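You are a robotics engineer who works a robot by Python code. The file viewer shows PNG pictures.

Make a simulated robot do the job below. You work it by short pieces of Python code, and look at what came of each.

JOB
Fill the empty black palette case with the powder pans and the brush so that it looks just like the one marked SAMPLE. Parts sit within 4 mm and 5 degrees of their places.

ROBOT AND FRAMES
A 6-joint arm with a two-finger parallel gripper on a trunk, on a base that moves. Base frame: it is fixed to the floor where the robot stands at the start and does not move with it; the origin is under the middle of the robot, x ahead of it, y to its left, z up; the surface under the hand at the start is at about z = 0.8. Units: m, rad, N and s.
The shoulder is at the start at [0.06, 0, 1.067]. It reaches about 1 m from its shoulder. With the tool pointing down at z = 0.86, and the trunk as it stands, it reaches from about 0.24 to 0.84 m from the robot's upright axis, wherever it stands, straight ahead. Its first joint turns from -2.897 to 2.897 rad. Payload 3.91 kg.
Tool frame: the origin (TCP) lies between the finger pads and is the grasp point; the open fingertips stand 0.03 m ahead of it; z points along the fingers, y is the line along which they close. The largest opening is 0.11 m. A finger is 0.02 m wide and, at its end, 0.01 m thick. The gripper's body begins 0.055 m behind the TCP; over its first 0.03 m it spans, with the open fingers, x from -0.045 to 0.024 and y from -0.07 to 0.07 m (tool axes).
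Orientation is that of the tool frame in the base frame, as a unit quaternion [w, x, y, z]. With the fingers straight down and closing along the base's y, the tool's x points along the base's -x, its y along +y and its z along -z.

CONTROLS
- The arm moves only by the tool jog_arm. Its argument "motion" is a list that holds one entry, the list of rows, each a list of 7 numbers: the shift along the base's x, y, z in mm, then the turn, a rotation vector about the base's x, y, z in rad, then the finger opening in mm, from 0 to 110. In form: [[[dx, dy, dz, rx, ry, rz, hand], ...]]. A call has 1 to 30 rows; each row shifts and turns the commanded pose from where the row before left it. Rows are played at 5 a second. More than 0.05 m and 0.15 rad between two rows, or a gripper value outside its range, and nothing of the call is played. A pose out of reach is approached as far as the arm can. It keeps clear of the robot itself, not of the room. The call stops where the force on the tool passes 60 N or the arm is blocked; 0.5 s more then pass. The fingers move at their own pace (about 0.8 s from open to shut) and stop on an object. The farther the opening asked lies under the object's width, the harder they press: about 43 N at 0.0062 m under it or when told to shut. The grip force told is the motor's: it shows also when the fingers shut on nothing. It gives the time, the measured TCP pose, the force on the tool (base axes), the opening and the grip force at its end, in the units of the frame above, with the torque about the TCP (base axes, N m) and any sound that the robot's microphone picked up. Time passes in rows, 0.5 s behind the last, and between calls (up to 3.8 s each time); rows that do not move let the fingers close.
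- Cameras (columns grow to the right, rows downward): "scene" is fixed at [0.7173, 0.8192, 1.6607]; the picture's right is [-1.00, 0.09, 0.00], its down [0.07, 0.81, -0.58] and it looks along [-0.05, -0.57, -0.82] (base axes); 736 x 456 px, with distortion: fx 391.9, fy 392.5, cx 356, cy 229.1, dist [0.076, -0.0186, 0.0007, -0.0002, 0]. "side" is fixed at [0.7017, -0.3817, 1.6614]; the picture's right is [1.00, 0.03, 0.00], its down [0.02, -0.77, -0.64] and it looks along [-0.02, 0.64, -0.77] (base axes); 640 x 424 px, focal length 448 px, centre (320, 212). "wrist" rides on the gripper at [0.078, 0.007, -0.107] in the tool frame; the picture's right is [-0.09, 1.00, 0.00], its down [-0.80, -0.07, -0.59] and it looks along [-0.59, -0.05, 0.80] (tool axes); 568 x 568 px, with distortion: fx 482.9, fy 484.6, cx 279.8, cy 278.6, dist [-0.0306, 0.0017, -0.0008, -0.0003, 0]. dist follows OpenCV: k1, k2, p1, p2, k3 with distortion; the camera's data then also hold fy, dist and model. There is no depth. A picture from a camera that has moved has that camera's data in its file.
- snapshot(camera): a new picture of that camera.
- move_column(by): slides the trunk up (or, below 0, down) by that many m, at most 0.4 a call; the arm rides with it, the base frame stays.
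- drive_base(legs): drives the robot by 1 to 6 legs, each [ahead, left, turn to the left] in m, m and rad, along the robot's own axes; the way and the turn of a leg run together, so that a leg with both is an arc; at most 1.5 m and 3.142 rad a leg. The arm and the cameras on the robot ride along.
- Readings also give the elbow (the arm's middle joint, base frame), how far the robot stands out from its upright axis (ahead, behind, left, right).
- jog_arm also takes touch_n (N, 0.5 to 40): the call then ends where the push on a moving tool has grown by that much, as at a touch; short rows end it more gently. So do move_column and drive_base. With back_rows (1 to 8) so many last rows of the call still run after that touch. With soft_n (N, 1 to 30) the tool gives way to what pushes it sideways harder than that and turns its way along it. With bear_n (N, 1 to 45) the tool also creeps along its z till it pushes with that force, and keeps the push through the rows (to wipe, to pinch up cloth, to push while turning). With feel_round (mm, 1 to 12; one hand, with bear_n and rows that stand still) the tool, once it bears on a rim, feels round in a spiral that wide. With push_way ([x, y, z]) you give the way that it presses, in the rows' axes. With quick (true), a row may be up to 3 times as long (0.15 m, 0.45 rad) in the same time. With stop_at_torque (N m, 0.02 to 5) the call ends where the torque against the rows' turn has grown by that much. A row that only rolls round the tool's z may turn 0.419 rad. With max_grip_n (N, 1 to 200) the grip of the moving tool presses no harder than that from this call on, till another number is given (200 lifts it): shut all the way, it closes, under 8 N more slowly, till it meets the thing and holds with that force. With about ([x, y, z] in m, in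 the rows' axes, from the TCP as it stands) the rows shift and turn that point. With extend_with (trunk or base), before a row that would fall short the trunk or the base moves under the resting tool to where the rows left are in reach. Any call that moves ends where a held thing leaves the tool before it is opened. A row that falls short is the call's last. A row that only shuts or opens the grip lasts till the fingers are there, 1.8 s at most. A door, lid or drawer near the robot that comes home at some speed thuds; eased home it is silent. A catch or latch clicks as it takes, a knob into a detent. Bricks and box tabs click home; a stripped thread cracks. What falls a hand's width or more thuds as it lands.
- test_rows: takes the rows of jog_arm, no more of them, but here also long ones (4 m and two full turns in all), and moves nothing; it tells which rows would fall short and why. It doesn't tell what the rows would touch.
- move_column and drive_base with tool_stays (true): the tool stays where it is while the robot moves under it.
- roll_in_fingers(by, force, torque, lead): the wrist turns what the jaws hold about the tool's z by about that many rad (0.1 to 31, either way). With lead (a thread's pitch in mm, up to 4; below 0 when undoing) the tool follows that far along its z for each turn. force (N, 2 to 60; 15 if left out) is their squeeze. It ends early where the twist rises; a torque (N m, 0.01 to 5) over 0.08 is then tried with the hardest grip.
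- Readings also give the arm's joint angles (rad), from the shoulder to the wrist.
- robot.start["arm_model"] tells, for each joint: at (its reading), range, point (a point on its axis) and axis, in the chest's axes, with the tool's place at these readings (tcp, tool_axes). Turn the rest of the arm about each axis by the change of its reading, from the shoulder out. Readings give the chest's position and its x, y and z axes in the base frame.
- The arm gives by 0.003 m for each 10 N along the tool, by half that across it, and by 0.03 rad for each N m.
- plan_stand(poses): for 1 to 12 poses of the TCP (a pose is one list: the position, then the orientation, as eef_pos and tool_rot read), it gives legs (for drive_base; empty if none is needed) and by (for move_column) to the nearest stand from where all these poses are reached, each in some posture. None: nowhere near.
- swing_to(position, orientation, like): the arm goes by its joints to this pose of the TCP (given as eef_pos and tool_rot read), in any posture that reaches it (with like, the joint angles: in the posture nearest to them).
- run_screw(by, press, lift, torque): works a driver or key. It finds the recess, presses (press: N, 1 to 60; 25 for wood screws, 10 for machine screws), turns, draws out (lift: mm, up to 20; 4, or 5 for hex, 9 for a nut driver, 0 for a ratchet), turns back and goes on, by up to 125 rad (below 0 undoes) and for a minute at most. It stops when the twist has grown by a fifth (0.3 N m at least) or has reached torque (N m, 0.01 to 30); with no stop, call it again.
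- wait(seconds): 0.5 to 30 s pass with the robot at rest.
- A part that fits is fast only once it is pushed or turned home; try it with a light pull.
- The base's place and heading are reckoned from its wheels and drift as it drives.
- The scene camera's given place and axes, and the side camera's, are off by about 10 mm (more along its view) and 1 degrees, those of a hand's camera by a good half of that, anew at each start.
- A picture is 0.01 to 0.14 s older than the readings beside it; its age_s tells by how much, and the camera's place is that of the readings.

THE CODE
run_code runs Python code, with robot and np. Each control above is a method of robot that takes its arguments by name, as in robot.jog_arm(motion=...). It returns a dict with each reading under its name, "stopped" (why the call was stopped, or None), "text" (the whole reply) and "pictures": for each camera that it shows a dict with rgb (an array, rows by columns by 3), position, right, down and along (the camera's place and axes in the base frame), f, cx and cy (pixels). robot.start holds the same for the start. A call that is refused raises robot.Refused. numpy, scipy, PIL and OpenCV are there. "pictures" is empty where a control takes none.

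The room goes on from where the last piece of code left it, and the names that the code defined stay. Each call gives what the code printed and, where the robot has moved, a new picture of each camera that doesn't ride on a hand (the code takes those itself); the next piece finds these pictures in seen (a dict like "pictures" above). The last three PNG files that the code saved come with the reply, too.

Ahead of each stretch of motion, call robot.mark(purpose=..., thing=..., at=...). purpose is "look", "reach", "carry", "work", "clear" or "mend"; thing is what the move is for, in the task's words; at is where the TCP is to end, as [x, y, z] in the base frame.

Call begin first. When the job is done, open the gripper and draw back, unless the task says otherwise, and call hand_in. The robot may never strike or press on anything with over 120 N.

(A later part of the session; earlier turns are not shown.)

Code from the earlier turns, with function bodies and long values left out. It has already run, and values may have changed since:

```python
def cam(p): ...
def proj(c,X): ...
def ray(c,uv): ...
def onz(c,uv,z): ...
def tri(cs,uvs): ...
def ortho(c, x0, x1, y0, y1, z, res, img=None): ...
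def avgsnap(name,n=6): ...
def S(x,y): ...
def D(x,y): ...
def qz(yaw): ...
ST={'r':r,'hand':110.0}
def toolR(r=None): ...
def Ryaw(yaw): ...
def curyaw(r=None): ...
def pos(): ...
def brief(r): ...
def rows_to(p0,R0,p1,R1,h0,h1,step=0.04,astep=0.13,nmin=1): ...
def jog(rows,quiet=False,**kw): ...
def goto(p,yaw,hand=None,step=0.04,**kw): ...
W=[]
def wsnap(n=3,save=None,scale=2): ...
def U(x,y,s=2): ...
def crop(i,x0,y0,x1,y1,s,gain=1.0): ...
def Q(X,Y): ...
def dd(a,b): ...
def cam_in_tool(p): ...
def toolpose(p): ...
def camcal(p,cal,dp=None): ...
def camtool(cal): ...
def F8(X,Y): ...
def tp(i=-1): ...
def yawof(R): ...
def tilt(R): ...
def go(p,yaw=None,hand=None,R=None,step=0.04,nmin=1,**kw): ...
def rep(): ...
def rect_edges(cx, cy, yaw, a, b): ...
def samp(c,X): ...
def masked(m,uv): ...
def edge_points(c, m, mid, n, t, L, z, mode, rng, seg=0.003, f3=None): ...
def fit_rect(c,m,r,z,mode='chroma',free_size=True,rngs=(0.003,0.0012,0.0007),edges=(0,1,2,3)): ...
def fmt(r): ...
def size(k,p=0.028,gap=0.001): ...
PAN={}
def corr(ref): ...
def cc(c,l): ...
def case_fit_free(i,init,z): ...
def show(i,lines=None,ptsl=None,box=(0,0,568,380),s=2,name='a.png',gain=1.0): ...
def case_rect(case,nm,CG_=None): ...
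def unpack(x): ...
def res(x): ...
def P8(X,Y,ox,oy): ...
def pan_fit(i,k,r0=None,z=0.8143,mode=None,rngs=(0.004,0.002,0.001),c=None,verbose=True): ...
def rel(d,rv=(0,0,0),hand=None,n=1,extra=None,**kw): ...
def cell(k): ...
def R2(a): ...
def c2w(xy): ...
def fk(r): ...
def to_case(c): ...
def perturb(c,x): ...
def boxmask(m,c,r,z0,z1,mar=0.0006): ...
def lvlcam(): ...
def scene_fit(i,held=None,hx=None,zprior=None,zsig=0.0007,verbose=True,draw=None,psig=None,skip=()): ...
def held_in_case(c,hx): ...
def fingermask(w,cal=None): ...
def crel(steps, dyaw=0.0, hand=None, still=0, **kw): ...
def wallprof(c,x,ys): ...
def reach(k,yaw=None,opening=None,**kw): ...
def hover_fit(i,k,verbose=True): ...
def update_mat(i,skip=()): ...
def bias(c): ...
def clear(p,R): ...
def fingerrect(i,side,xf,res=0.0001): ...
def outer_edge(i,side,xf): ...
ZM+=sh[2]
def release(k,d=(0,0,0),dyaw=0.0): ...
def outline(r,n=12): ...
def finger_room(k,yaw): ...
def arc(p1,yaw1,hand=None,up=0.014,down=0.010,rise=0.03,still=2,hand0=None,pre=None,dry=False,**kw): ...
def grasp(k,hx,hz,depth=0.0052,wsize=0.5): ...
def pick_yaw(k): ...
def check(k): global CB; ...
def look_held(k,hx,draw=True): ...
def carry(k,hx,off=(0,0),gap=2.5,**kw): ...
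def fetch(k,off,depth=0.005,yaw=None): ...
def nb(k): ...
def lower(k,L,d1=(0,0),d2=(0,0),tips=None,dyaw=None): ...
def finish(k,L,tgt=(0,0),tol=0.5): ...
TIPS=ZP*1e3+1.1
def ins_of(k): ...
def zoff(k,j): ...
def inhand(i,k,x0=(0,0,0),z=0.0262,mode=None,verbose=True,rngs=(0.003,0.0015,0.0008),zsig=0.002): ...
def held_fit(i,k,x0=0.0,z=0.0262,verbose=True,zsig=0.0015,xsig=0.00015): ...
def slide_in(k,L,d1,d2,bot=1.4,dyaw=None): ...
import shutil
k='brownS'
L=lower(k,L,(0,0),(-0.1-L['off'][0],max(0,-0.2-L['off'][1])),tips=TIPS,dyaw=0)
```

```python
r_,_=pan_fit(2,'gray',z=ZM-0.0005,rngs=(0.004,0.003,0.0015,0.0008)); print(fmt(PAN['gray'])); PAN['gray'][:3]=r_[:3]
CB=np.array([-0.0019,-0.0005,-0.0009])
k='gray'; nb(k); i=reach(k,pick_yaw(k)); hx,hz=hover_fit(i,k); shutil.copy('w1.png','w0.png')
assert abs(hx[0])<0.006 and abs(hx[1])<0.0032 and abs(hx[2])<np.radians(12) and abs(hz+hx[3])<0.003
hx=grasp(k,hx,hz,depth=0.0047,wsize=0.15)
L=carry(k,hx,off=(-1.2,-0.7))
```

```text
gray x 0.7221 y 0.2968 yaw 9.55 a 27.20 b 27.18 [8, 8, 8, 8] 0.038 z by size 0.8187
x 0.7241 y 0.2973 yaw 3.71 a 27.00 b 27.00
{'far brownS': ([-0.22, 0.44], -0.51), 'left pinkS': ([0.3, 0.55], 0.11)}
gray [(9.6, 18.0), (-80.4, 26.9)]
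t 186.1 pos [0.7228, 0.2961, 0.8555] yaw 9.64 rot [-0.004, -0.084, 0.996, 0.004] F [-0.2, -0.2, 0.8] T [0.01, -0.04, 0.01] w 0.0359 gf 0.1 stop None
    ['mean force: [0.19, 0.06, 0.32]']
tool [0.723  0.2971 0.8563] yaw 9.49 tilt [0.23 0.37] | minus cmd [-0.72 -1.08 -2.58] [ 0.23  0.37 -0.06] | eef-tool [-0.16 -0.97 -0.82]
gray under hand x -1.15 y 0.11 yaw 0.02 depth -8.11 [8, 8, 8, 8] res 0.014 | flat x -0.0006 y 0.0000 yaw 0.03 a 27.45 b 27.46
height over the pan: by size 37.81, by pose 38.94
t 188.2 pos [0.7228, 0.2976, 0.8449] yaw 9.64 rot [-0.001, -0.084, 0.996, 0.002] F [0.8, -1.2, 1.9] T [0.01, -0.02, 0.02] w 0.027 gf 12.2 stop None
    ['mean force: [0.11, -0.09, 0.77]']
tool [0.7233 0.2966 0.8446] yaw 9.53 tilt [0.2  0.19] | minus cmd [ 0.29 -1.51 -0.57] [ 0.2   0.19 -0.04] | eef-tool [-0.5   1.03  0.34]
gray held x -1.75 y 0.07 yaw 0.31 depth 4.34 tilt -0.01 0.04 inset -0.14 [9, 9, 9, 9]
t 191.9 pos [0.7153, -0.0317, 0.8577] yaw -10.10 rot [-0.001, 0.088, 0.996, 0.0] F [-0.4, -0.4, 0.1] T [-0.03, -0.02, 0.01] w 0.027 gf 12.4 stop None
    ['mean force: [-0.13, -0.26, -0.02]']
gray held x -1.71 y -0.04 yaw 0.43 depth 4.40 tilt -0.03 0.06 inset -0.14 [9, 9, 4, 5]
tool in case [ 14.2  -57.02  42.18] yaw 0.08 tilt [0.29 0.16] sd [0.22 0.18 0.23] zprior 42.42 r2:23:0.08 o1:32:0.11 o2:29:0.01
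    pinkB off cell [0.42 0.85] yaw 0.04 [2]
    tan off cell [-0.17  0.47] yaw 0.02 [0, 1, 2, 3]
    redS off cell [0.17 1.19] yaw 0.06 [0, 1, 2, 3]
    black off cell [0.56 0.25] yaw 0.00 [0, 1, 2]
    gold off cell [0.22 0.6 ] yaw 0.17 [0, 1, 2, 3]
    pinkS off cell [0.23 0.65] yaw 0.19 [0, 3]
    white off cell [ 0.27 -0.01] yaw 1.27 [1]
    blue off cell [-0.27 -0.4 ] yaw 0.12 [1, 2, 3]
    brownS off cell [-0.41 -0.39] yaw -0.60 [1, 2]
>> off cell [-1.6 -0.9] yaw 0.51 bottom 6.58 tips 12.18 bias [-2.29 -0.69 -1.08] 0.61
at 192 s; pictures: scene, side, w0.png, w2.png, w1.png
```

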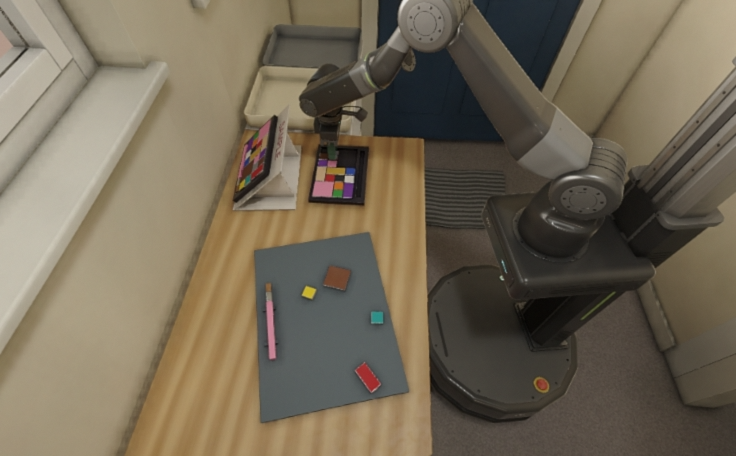

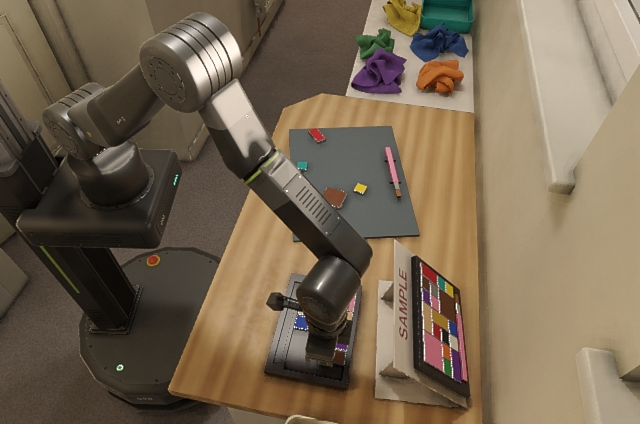

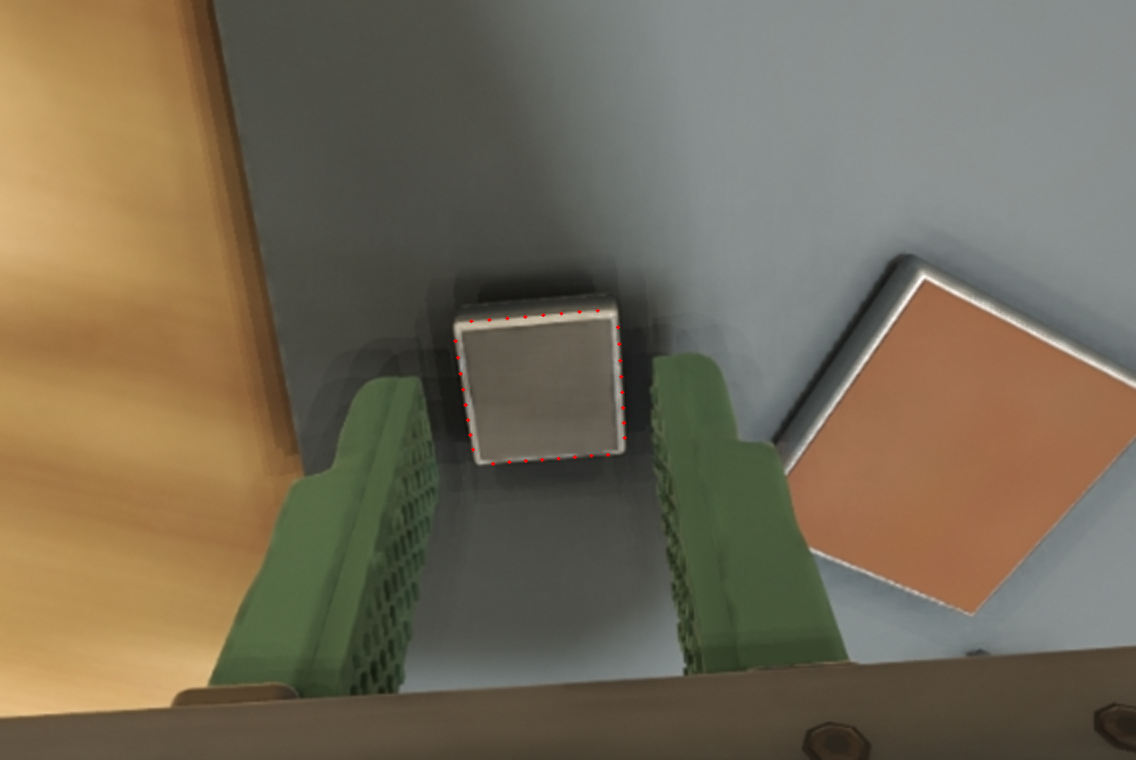

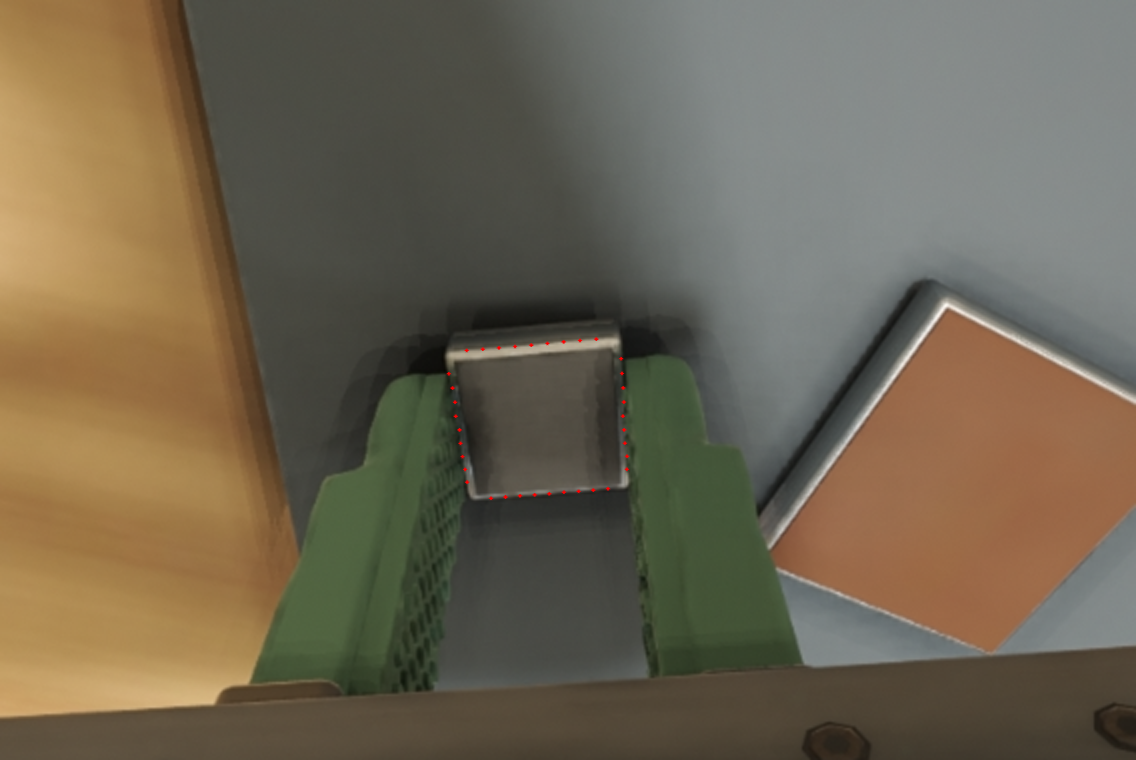

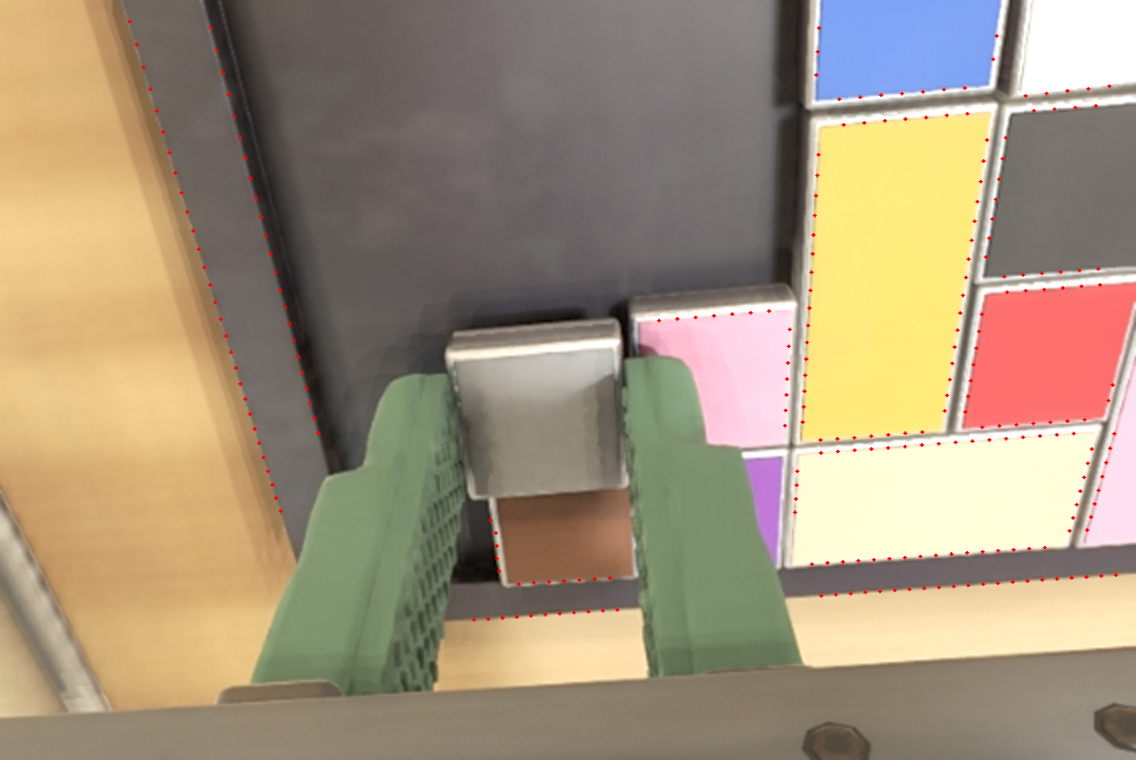

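```python
L=lower(k,L,(0.1,0.5),(1.0,0.8),tips=TIPS,dyaw=np.radians(-0.3)); c=finish(k,L,(-0.3,0.4),tol=0.7)
```

```text
t 193.5 pos [0.7167, -0.0304, 0.8498] yaw -10.44 rot [-0.003, 0.091, 0.996, 0.0] F [-2.0, -0.5, 0.8] T [0.0, 0.06, -0.01] w 0.027 gf 11.9 stop None
    ['mean force: [-1.33, 0.24, -0.3]']
gray held x -1.67 y -0.01 yaw 0.33 depth 4.22 tilt -0.02 0.09 inset -0.09 [9, 9, 5, 3]
tool in case [ 15.24 -55.13  35.47] yaw -0.50 tilt [0.29 0.33] sd [0.22 0.15 0.2 ] zprior 35.37 r2:23:0.07 o1:32:0.10 o2:30:0.00
    pinkB off cell [0.42 0.89] yaw 0.04 [2]
    tan off cell [-0.24  0.51] yaw -0.04 [0, 1, 2, 3]
    redS off cell [0.12 1.28] yaw 0.09 [0, 1, 2]
    black off cell [0.51 0.33] yaw 0.02 [0, 1, 2]
    gold off cell [0.13 0.66] yaw 0.14 [0, 1, 2, 3]
    pinkS off cell [0.13 0.69] yaw 0.12 [0, 3]
    white off cell [ 0.26 -0.01] yaw 1.24 [1]
    blue off cell [-0.35 -0.29] yaw 0.15 [1, 2, 3]
    brownS off cell [-0.05  0.05] yaw -0.37 [1, 2]
>> off cell [-0.61  1.04] yaw -0.17 bottom -0.31 tips 5.47 bias [-2.24 -0.1  -0.9 ] 0.33
t 194.5 pos [0.7176, -0.0303, 0.8498] yaw -10.44 rot [-0.002, 0.091, 0.996, 0.001] F [-0.5, -0.1, -0.3] T [-0.01, 0.0, -0.01] w 0.033 gf 0.1 stop None
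    ['mean force: [-1.12, 0.18, -0.03]']
tool in case [ 15.73 -55.59  35.45] yaw -0.53 tilt [0.3  0.29] sd [0.22 0.17 0.19] zprior 35.02 r2:22:0.07 o1:32:0.16 o2:27:0.02
    pinkB off cell [0.42 0.88] yaw -0.09 [2]
    tan off cell [-0.24  0.47] yaw -0.06 [0, 1, 3]
    redS off cell [0.08 1.24] yaw 0.10 [0, 1, 2]
    black off cell [0.47 0.3 ] yaw 0.02 [0, 1, 2]
    gold off cell [0.08 0.63] yaw 0.11 [0, 1, 2, 3]
    pinkS off cell [0.05 0.66] yaw 0.16 [0, 3]
    white off cell [ 0.21 -0.01] yaw 1.23 [1]
    blue off cell [-0.42 -0.32] yaw 0.14 [1, 2, 3]
    brownS off cell [0.01 0.57] yaw 0.29 [0, 1, 2, 3]
    gray off cell [-0.45  0.51] yaw 0.37 [0, 1, 2, 3]
bias [-1.84 -0.63 -0.92]
at 195 s; pictures: scene, side, w1.png
```

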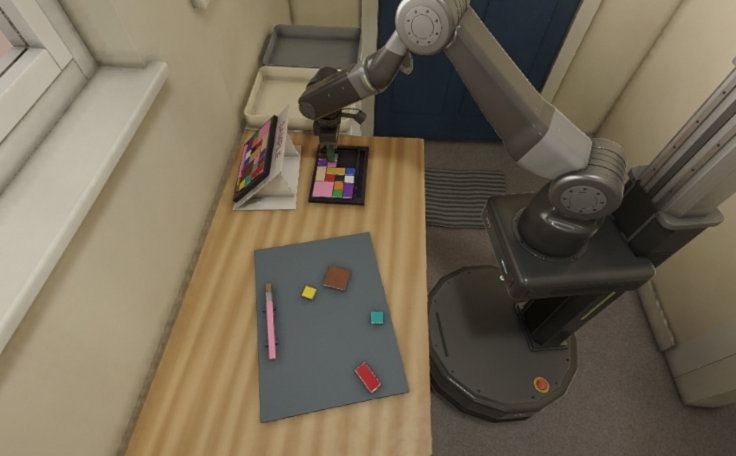

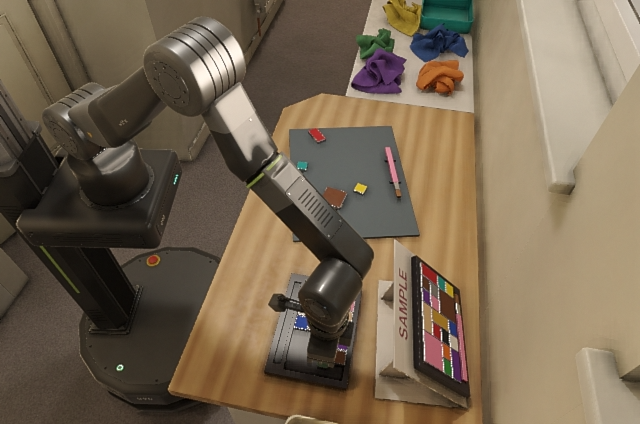

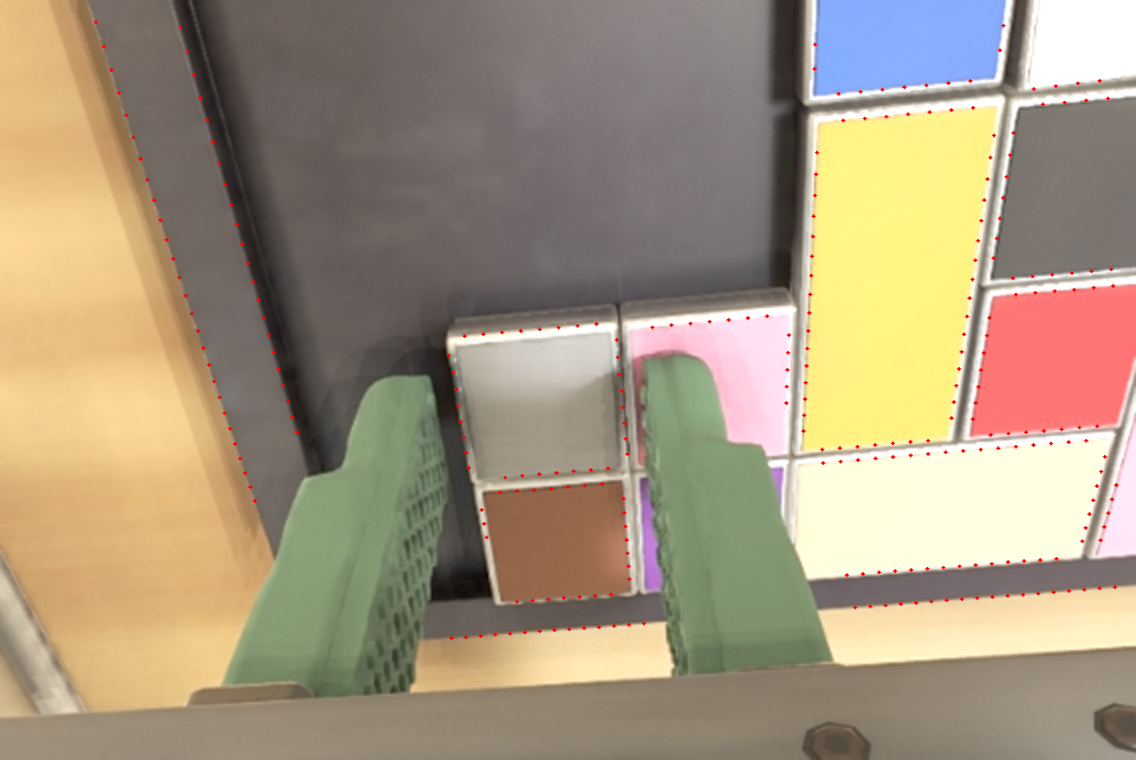

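```python
CB=np.array([-0.0019,-0.0008,-0.0012])
k='brownB'; nb(k); L=fetch(k,(-0.9,-1.5),depth=0.0046)
```

```text
{'far pinkS': ([0.05, 0.66], 0.16), 'far gray': ([-0.45, 0.51], 0.37), 'left gold': ([0.08, 0.63], 0.11), 'left blue': ([-0.42, -0.32], 0.14)}
brownB [(-20.6, 28.4), (69.4, 31.3)]
t 198.2 pos [0.7318, 0.3761, 0.8572] yaw -20.40 rot [-0.004, 0.177, 0.984, 0.003] F [0.3, 0.0, -1.0] T [0.0, 0.01, -0.04] w 0.0639 gf 0.1 stop None
    ['mean force: [0.34, -0.11, 0.02]']
tool [0.7321 0.3758 0.8568] yaw -20.34 tilt [0.39 0.33] | minus cmd [ 0.03  0.33 -2.13] [0.39 0.33 0.22] | eef-tool [-0.31  0.33  0.43]
brownB under hand x 1.23 y -3.45 yaw -0.23 depth -9.90 [16, 16, 12, 16] res 0.037 | flat x 0.0012 y -0.0035 yaw -0.03 a 53.17 b 52.85
height over the pan: by size 39.60, by pose 39.66
Traceback (most recent call last):
  File "code79", line 3, in <module>
    k='brownB'; nb(k); L=fetch(k,(-0.9,-1.5),depth=0.0046)
                         ~~~~~^^^^^^^^^^^^^^^^^^^^^^^^^^^^
  File "code58", line 5, in fetch
    assert abs(hx[0])<0.006 and abs(hx[1])<0.0032 and abs(hx[2])<np.radians(12) and abs(hz+hx[3])<0.0022, 'look again'
           ^^^^^^^^^^^^^^^^^^^^^^^^^^^^^^^^^^^^^^^^^^^^^^^^^^^^^^^^^^^^^^^^^^^^^^^^^^^^^^^^^^^^^^^^^^^^^
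AssertionError: look again
at 198 s; pictures: scene, side, w1.png, w0.png
```

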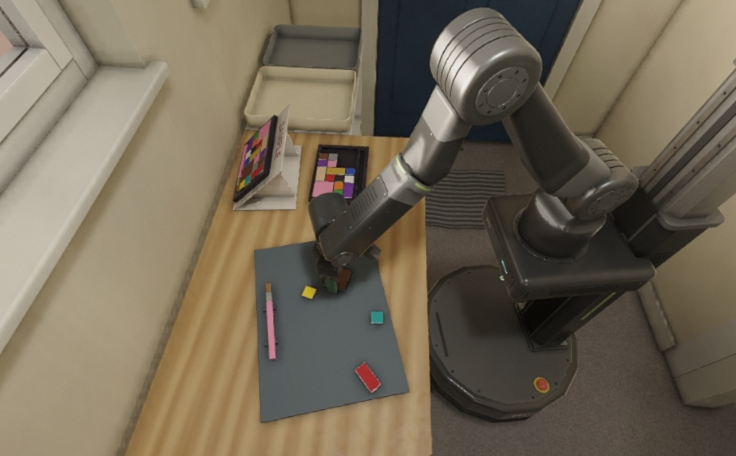

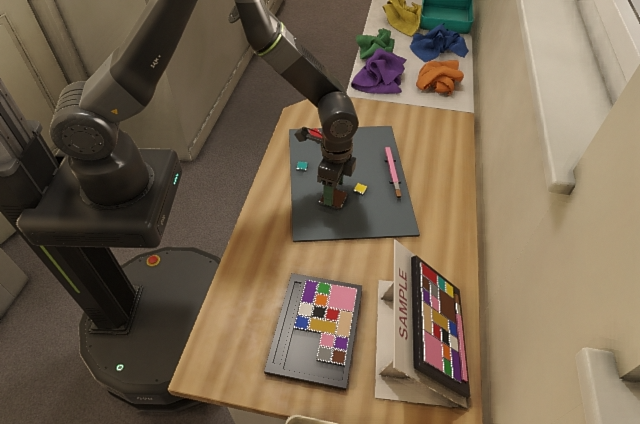

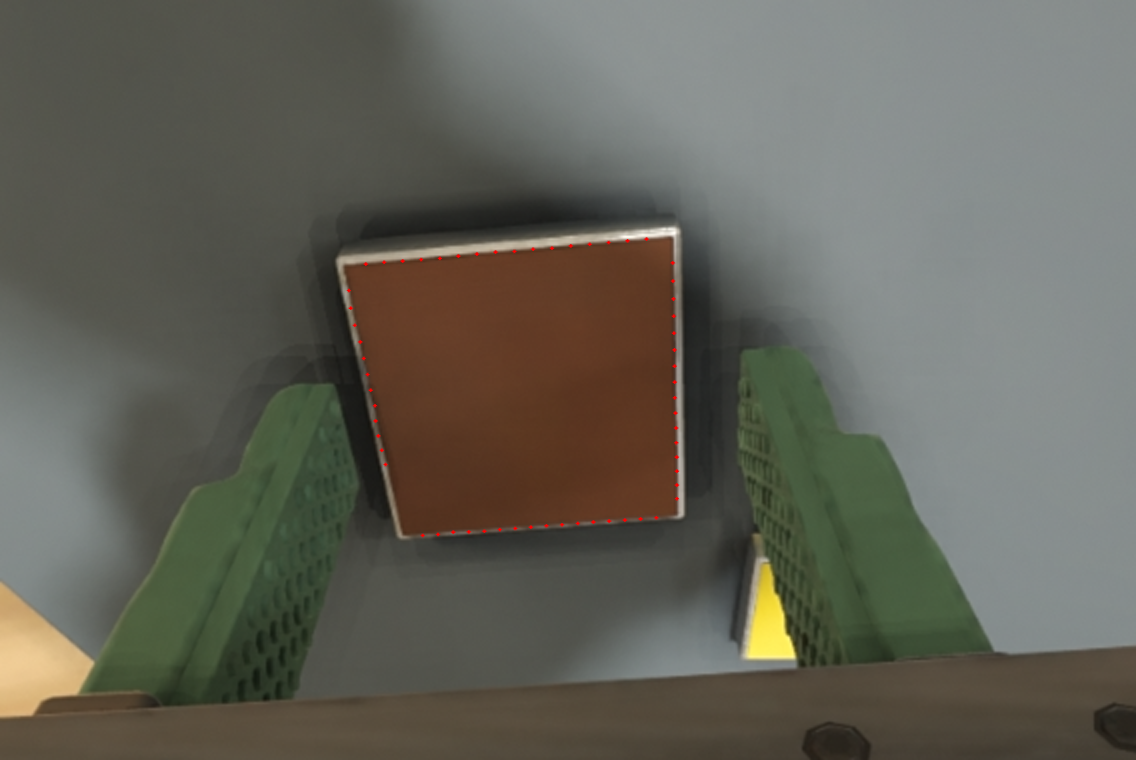

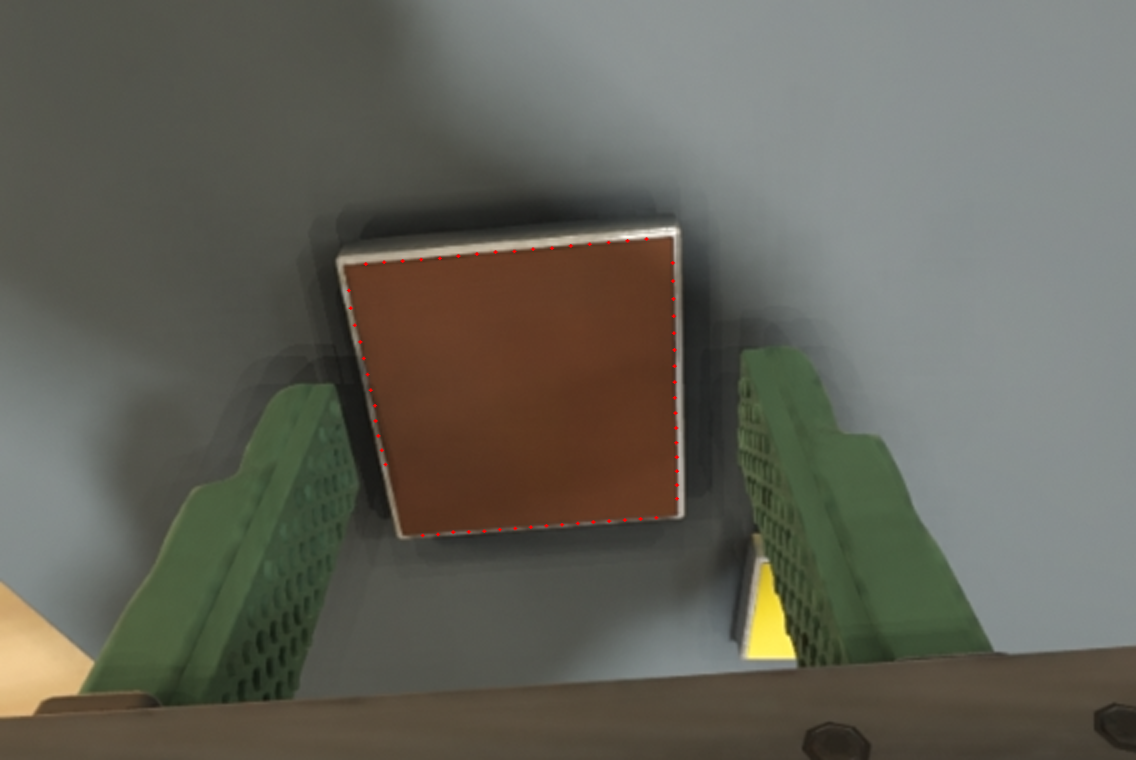

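```python
hx,hz=hover_fit(len(W)-1,k,verbose=False)
hx=grasp(k,hx,hz,depth=0.0047)
L=carry(k,hx,off=(-0.9,-1.5))
```

```text
height over the pan: by size 39.60, by pose 39.66
t 200.6 pos [0.7308, 0.3714, 0.8437] yaw -20.73 rot [-0.003, 0.18, 0.984, 0.002] F [0.5, -0.3, 2.7] T [0.01, -0.05, 0.04] w 0.0548 gf 11.5 stop None
    ['mean force: [0.04, -0.11, 0.58]']
tool [0.7323 0.3723 0.8428] yaw -20.72 tilt [0.38 0.24] | minus cmd [ 0.22  0.52 -1.5 ] [0.38 0.24 0.08] | eef-tool [-1.46 -0.89  0.92]
brownB held x 0.01 y -0.08 yaw -0.04 depth 4.09 tilt -0.34 -0.36 inset 2.42 [19, 19, 11, 19]
t 204.9 pos [0.6747, -0.0111, 0.8579] yaw -10.21 rot [-0.004, 0.089, 0.996, 0.0] F [0.2, 0.2, 0.6] T [0.0, 0.0, 0.01] w 0.0548 gf 11.3 stop None
    ['mean force: [0.04, -0.05, -0.23]']
brownB held x 0.14 y 0.01 yaw 0.10 depth 3.71 tilt -0.54 -0.11 inset 2.40 [19, 19, 19, 19]
tool in case [-29.44 -42.99  42.88] yaw -0.04 tilt [0.37 0.3 ] sd [0.12 0.27 0.23] zprior 42.64 r0:7:-0.02 r2:10:0.05 o2:24:-0.08 s0:45:0.32 s1:46:-0.03 s2:3:0.01
    pinkB off cell [0.45 0.51] yaw -0.01 [0, 2]
    purpleS off cell [0.14 0.5 ] yaw -0.38 [0]
    orange off cell [0.73 0.53] yaw 0.90 [0, 1, 2]
    purpleL off cell [0.45 0.76] yaw 0.03 [1, 2]
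    redS off cell [0.74 0.79] yaw -0.01 [0, 3]
    black off cell [0.95 0.02] yaw 0.03 [0, 1, 2, 3]
    gold off cell [0.68 0.58] yaw -0.01 [0, 2]
    pinkS off cell [0.68 0.56] yaw 0.00 [1, 2, 3]
    white off cell [0.74 0.36] yaw 1.41 [0, 1, 2, 3]
    blue off cell [ 0.21 -0.55] yaw 0.06 [0, 1, 3]
    brownS off cell [0.36 0.57] yaw 0.40 [0]
    gray off cell [-0.27  0.47] yaw 0.09 [1, 2, 3]
>> off cell [-1.47 -0.77] yaw 0.06 bottom 6.59 tips 12.88 bias [-2.35 -0.28 -0.93] 0.14
at 205 s; pictures: scene, side, w2.png, w1.png
```

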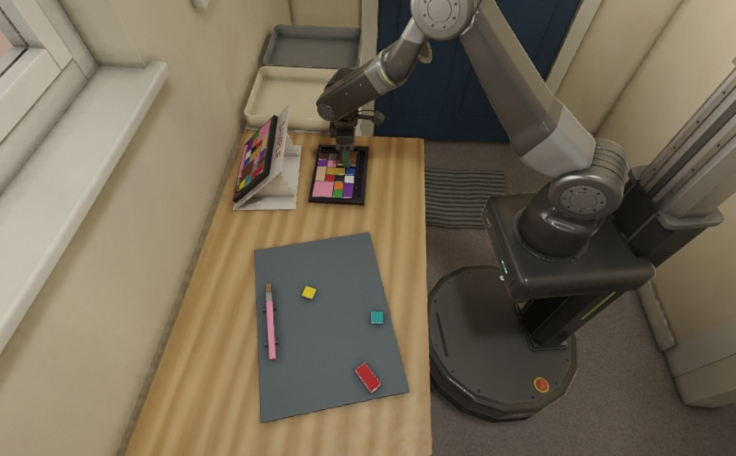

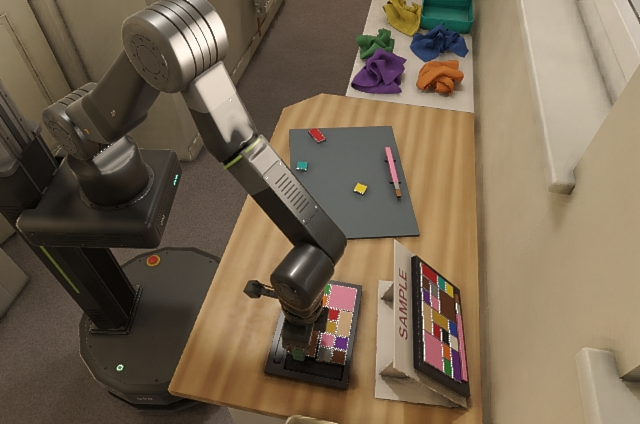

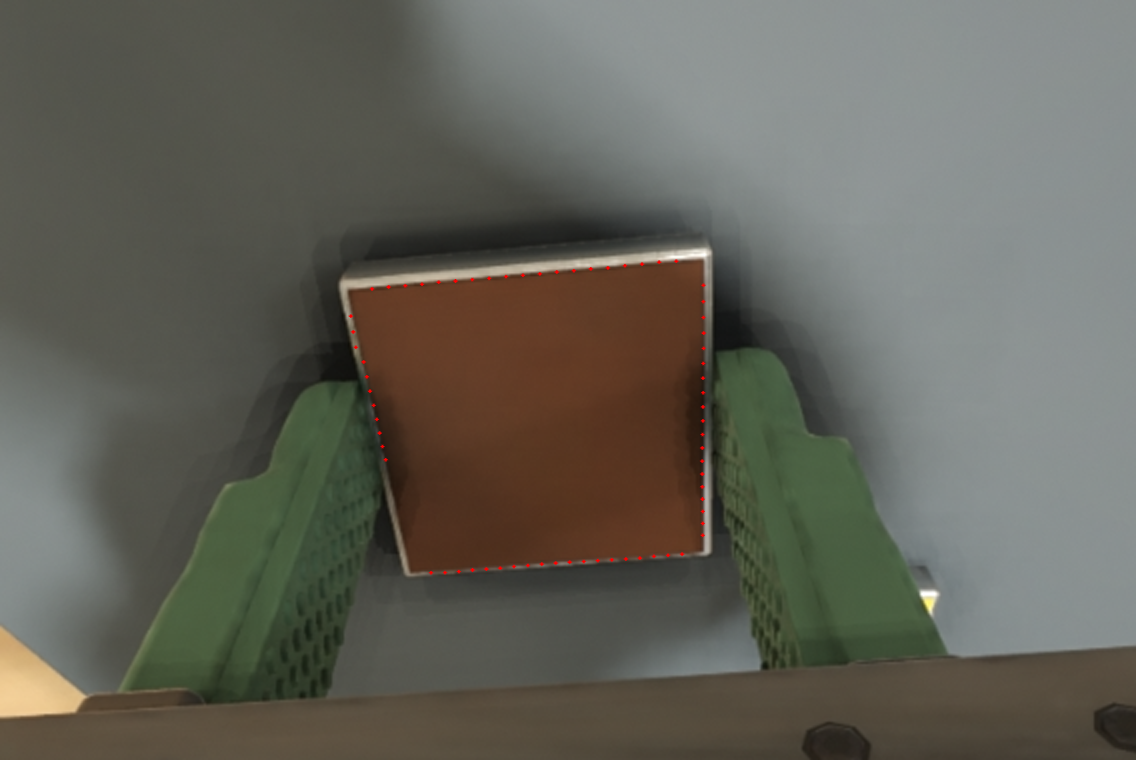

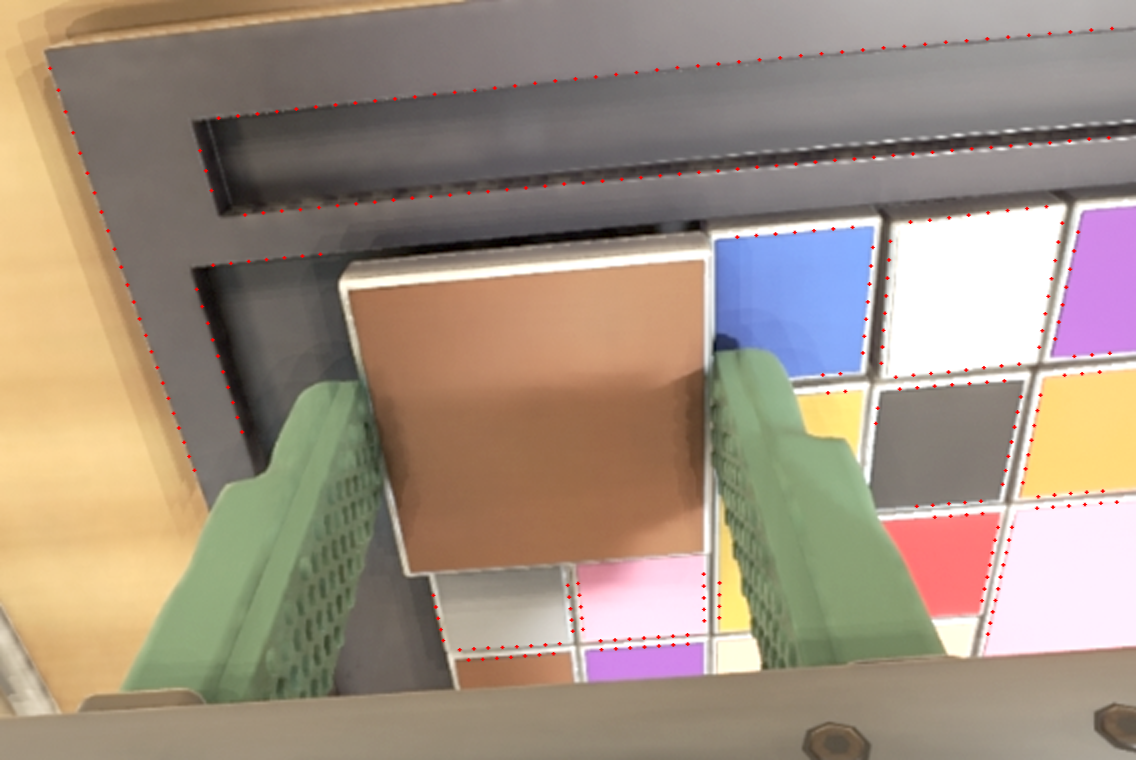

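```python
L=slide_in(k,L,(0.9,-0.1),(1.0,1.0),bot=1.5)
```

```text
t 206.4 pos [0.6768, -0.0109, 0.8523] yaw -10.21 rot [-0.004, 0.089, 0.996, 0.0] F [-0.1, 0.5, -0.5] T [0.0, 0.02, 0.0] w 0.0548 gf 11.2 stop None
    ['mean force: [0.17, 0.15, -0.44]']
brownB held x 0.22 y -0.01 yaw 0.19 depth 3.55 tilt -0.45 -0.04 inset 2.31 [19, 19, 19, 19]
tool in case [-27.1  -42.36  38.24] yaw -0.06 tilt [0.3  0.28] sd [0.11 0.2  0.17] zprior 37.17 r0:27:-0.07 r2:10:0.05 o2:25:-0.05 s0:43:0.27 s1:45:0.01 s2:3:-0.00
    pinkB off cell [0.44 0.46] yaw -0.11 [0, 2]
    purpleS off cell [0.17 0.5 ] yaw -0.26 [0]
    orange off cell [0.76 0.53] yaw 0.99 [0, 1, 2]
    purpleL off cell [0.48 0.76] yaw 0.01 [1, 2]
    redS off cell [0.69 0.83] yaw -0.08 [0, 3]
    black off cell [1.01 0.  ] yaw -0.03 [0, 1, 2, 3]
    gold off cell [0.7  0.57] yaw 0.03 [0, 2]
    pinkS off cell [0.82 0.58] yaw -0.06 [1, 2, 3]
    white off cell [0.76 0.4 ] yaw 1.50 [0, 1, 2, 3]
    blue off cell [ 0.26 -0.5 ] yaw 0.05 [0, 1, 3]
    gray off cell [-0.18  0.48] yaw 0.02 [1, 2, 3]
>> off cell [ 0.96 -0.2 ] yaw 0.12 bottom 1.80 tips 8.24 bias [-1.96 -0.62 -0.48] 0.17
at 206 s; pictures: scene, side, w1.png
```

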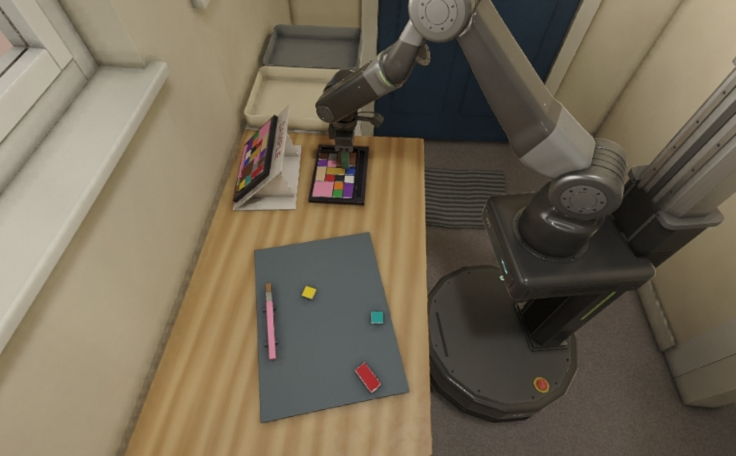

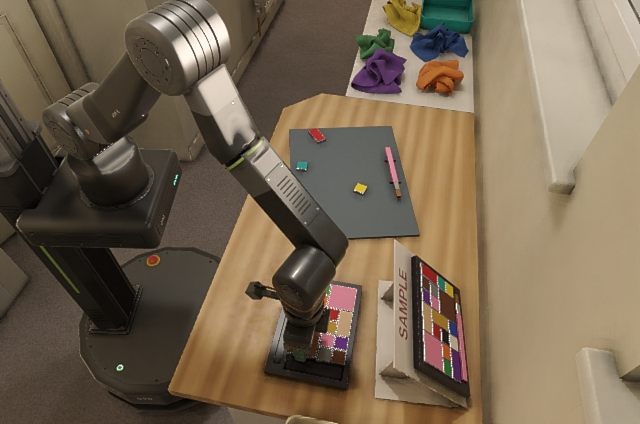

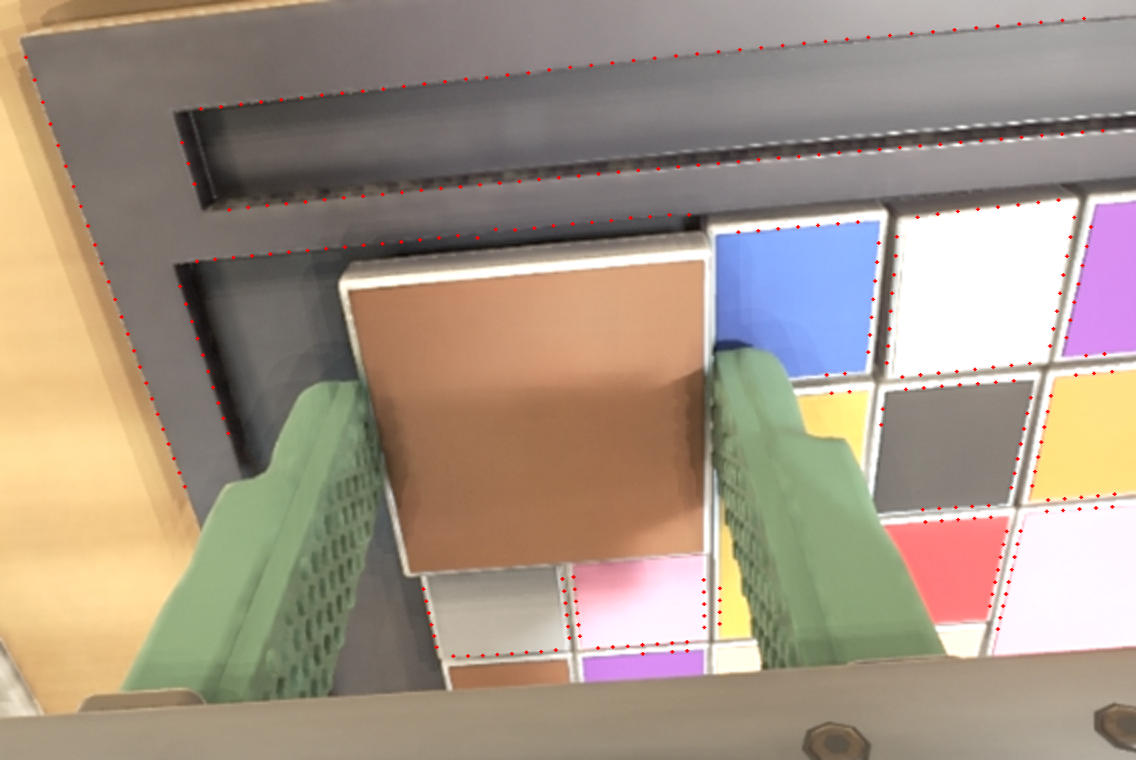

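```python
crel([(-0.2,0.6,-0.8),(0,0,-1.4),(0,0,-0.8)],still=2,touch_n=4.5)
L=look_held(k,L['hx'])
if not ST['r']['stopped'] and L['bot']<-0.3 and L['off'][0]>-0.1: c=release(k)
```

```text
t 207.6 pos [0.6753, -0.0095, 0.8498] yaw -10.10 rot [-0.004, 0.088, 0.996, 0.001] F [0.1, -0.7, -0.9] T [-0.02, -0.01, -0.01] w 0.0548 gf 11.1 stop None
    ['mean force: [0.18, -0.13, 0.23]']
brownB held x 0.29 y -0.02 yaw 0.14 depth 3.41 tilt -0.48 -0.03 inset 2.28 [19, 19, 19, 19]
tool in case [-27.38 -41.66  34.69] yaw -0.09 tilt [0.27 0.18] sd [0.12 0.23 0.18] zprior 34.22 r0:8:-0.10 r2:10:0.07 o2:23:-0.06 s0:44:0.27 s1:45:-0.01 s2:3:0.00
    pinkB off cell [0.48 0.52] yaw -0.03 [0, 2]
    orange off cell [0.82 0.55] yaw 0.87 [0, 1, 2]
    purpleL off cell [0.52 0.77] yaw 0.06 [1, 2]
    redS off cell [0.77 0.86] yaw 0.05 [0, 3]
    black off cell [1.02 0.02] yaw 0.00 [0, 1, 2, 3]
    gold off cell [0.08 0.53] yaw 0.13 [2]
    pinkS off cell [0.68 0.54] yaw 0.04 [2, 3]
    white off cell [0.76 0.42] yaw 1.46 [0, 1, 2, 3]
    blue off cell [0.25 0.05] yaw -0.25 [0, 1, 3]
    gray off cell [-0.27  0.44] yaw 0.09 [2, 3]
>> off cell [0.81 0.47] yaw 0.05 bottom -1.90 tips 4.69 bias [-2.02 -0.52 -1.03] 0.15
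t 208.4 pos [0.6753, -0.0092, 0.8498] yaw -9.98 rot [-0.004, 0.087, 0.996, 0.002] F [1.0, -0.3, -0.2] T [0.04, -0.02, 0.0] w 0.0607 gf 0.0 stop None
    ['mean force: [-0.24, -0.21, -0.2]']
tool in case [-27.62 -41.17  35.02] yaw -0.15 tilt [0.12 0.1 ] sd [0.1  0.19 0.18] zprior 34.21 r0:8:-0.08 r2:9:0.15 o2:22:0.04 s0:44:0.31 s1:45:-0.00 s2:3:-0.03
    pinkB off cell [0.57 0.7 ] yaw -0.06 [0, 2]
    orange off cell [0.86 0.72] yaw 0.87 [0, 1, 2]
    purpleL off cell [0.54 0.93] yaw 0.08 [1, 2]
    redS off cell [0.85 1.04] yaw 0.05 [0, 3]
    black off cell [1.12 0.14] yaw 0.00 [0, 1, 3]
    gold off cell [0.08 0.73] yaw 0.10 [2]
    pinkS off cell [0.81 0.66] yaw 0.09 [0, 2, 3]
    white off cell [0.78 0.59] yaw 1.46 [0, 1, 2, 3]
    blue off cell [0.22 0.51] yaw -0.20 [0, 2, 3]
    gray off cell [-0.27  0.45] yaw 0.07 [2, 3]
    brownB off cell [0.55 0.69] yaw -0.21 [0, 1, 2, 3]
bias [-2.18  0.01 -0.7 ]
at 208 s; pictures: scene, side, w1.png
```

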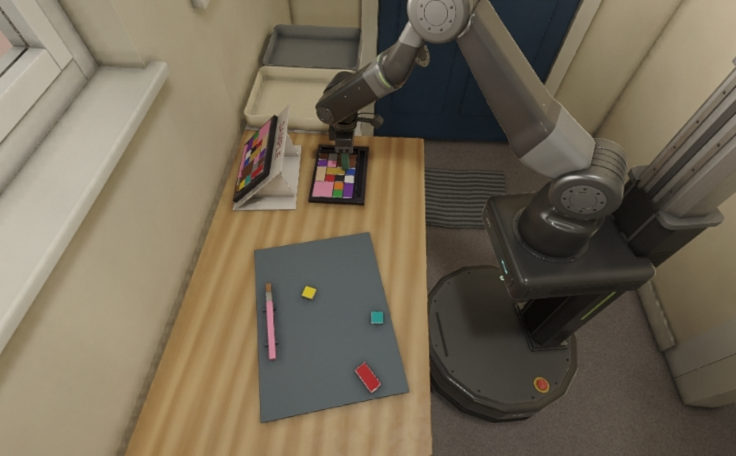

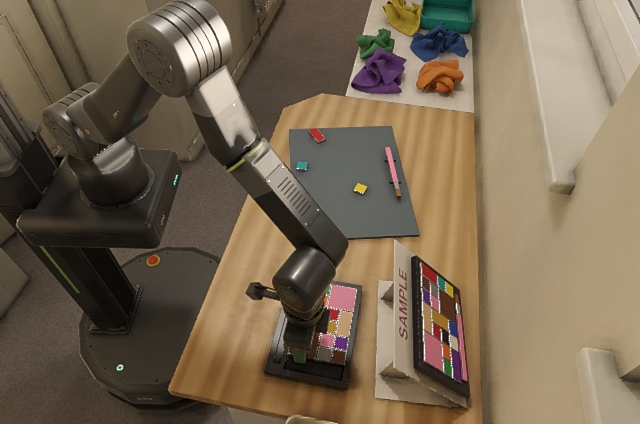

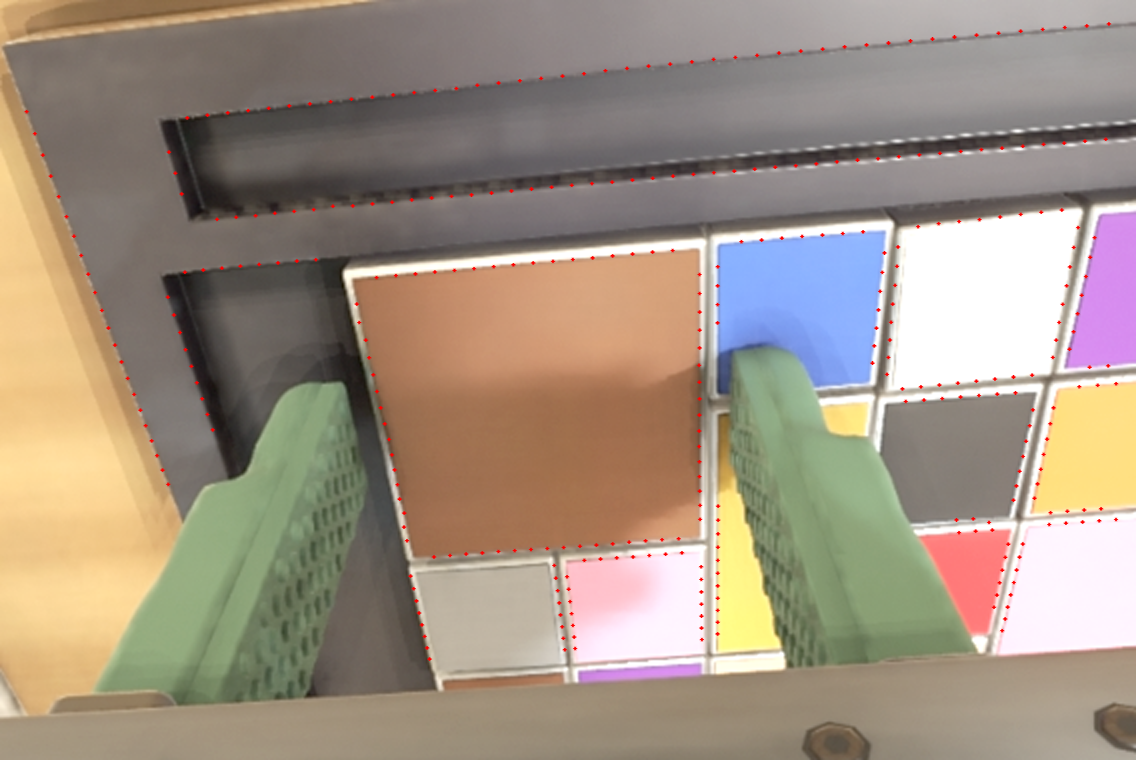

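```python
CB=np.array([-0.0019,-0.0001,-0.0009])
def fetch(k,off,depth=0.005,yaw=None):
    i=reach(k,pick_yaw(k) if yaw is None else yaw); hx,hz=hover_fit(i,k); update_mat(i,skip=[k])
    shutil.copy('w1.png','w0.png')
    assert abs(hx[0])<0.006 and abs(hx[1])<0.004 and abs(hx[2])<np.radians(8) and abs(hz+hx[3])<0.0022, 'look again'
    hx=grasp(k,hx,hz,depth=depth)
    return carry(k,hx,off=off)
k='redL'; nb(k); L=fetch(k,(-1.0,-0.8),depth=0.0046)
```

```text
{'left brownS': ([0.01, 0.57], 0.29), 'left gray': ([-0.27, 0.45], 0.07)}
redL [(-58.5, 89.9)]
t 213.3 pos [0.6832, 0.6083, 0.857] yaw -58.31 rot [0.0, 0.487, 0.873, 0.0] F [-0.1, -0.3, 0.7] T [-0.03, 0.03, 0.0] w 0.0366 gf 0.1 stop None
    ['mean force: [-0.13, 0.22, -0.28]']
tool [0.6845 0.6086 0.8572] yaw -58.12 tilt [-0.01  0.18] | minus cmd [-0.05 -0.43 -1.7 ] [-0.01  0.18  0.36] | eef-tool [-1.33 -0.27 -0.2 ]
redL under hand x 0.85 y -0.18 yaw -0.24 depth -10.31 [7, 7, 16, 16] res 0.018 | flat x 0.0006 y -0.0002 yaw -0.23 a 52.81 b 24.81
height over the pan: by size 40.01, by pose 39.73
t 215.7 pos [0.6833, 0.6082, 0.8427] yaw -58.72 rot [0.0, 0.49, 0.871, 0.002] F [-0.9, 1.5, 0.7] T [0.0, 0.02, 0.01] w 0.0269 gf 12.2 stop None
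    ['mean force: [-0.08, -0.1, 0.07]']
tool [0.6836 0.6076 0.8424] yaw -58.69 tilt [ 0.17 -0.08] | minus cmd [-1.22 -0.68 -1.69] [ 0.17 -0.08  0.03] | eef-tool [-0.32  0.63  0.26]
redL held x -0.76 y 0.02 yaw -0.52 depth 4.45 tilt -0.04 0.07 inset 2.14 [8, 8, 19, 19]
t 221.0 pos [0.7224, -0.0604, 0.855] yaw -9.52 rot [-0.004, 0.083, 0.997, -0.002] F [0.5, -0.7, 0.1] T [0.02, -0.01, -0.01] w 0.0269 gf 12.2 stop None
    ['mean force: [-0.08, 0.23, 0.02]']
redL held x -0.69 y 0.08 yaw -0.41 depth 4.44 tilt -0.03 0.09 inset 2.26 [8, 8, 19, 19]
tool in case [ 27.36 -84.99  40.77] yaw 0.44 tilt [-0.04  0.49] sd [0.31 0.18 0.31] zprior 40.67 r2:11:0.05 o1:20:0.04 o2:15:0.04
    tan off cell [-0.18  0.48] yaw -0.10 [0, 1, 2]
    purpleS off cell [-0.17  0.72] yaw -0.37 [0, 1, 2, 3]
    gold off cell [0.1  0.91] yaw -0.04 [1, 2]
    pinkS off cell [0.16 0.85] yaw -0.01 [0, 1, 2, 3]
    brownS off cell [0.01 0.72] yaw 0.24 [0, 3]
    gray off cell [-0.04  0.54] yaw 0.23 [0, 1, 3]
    brownB off cell [-0.21  0.93] yaw -0.16 [1, 2, 3]
>> off cell [-1.61 -0.94] yaw 0.03 bottom 5.21 tips 10.77 bias [-2.32 -0.2  -2.38] 0.15
at 221 s; pictures: scene, side, w0.png, w2.png, w1.png
```

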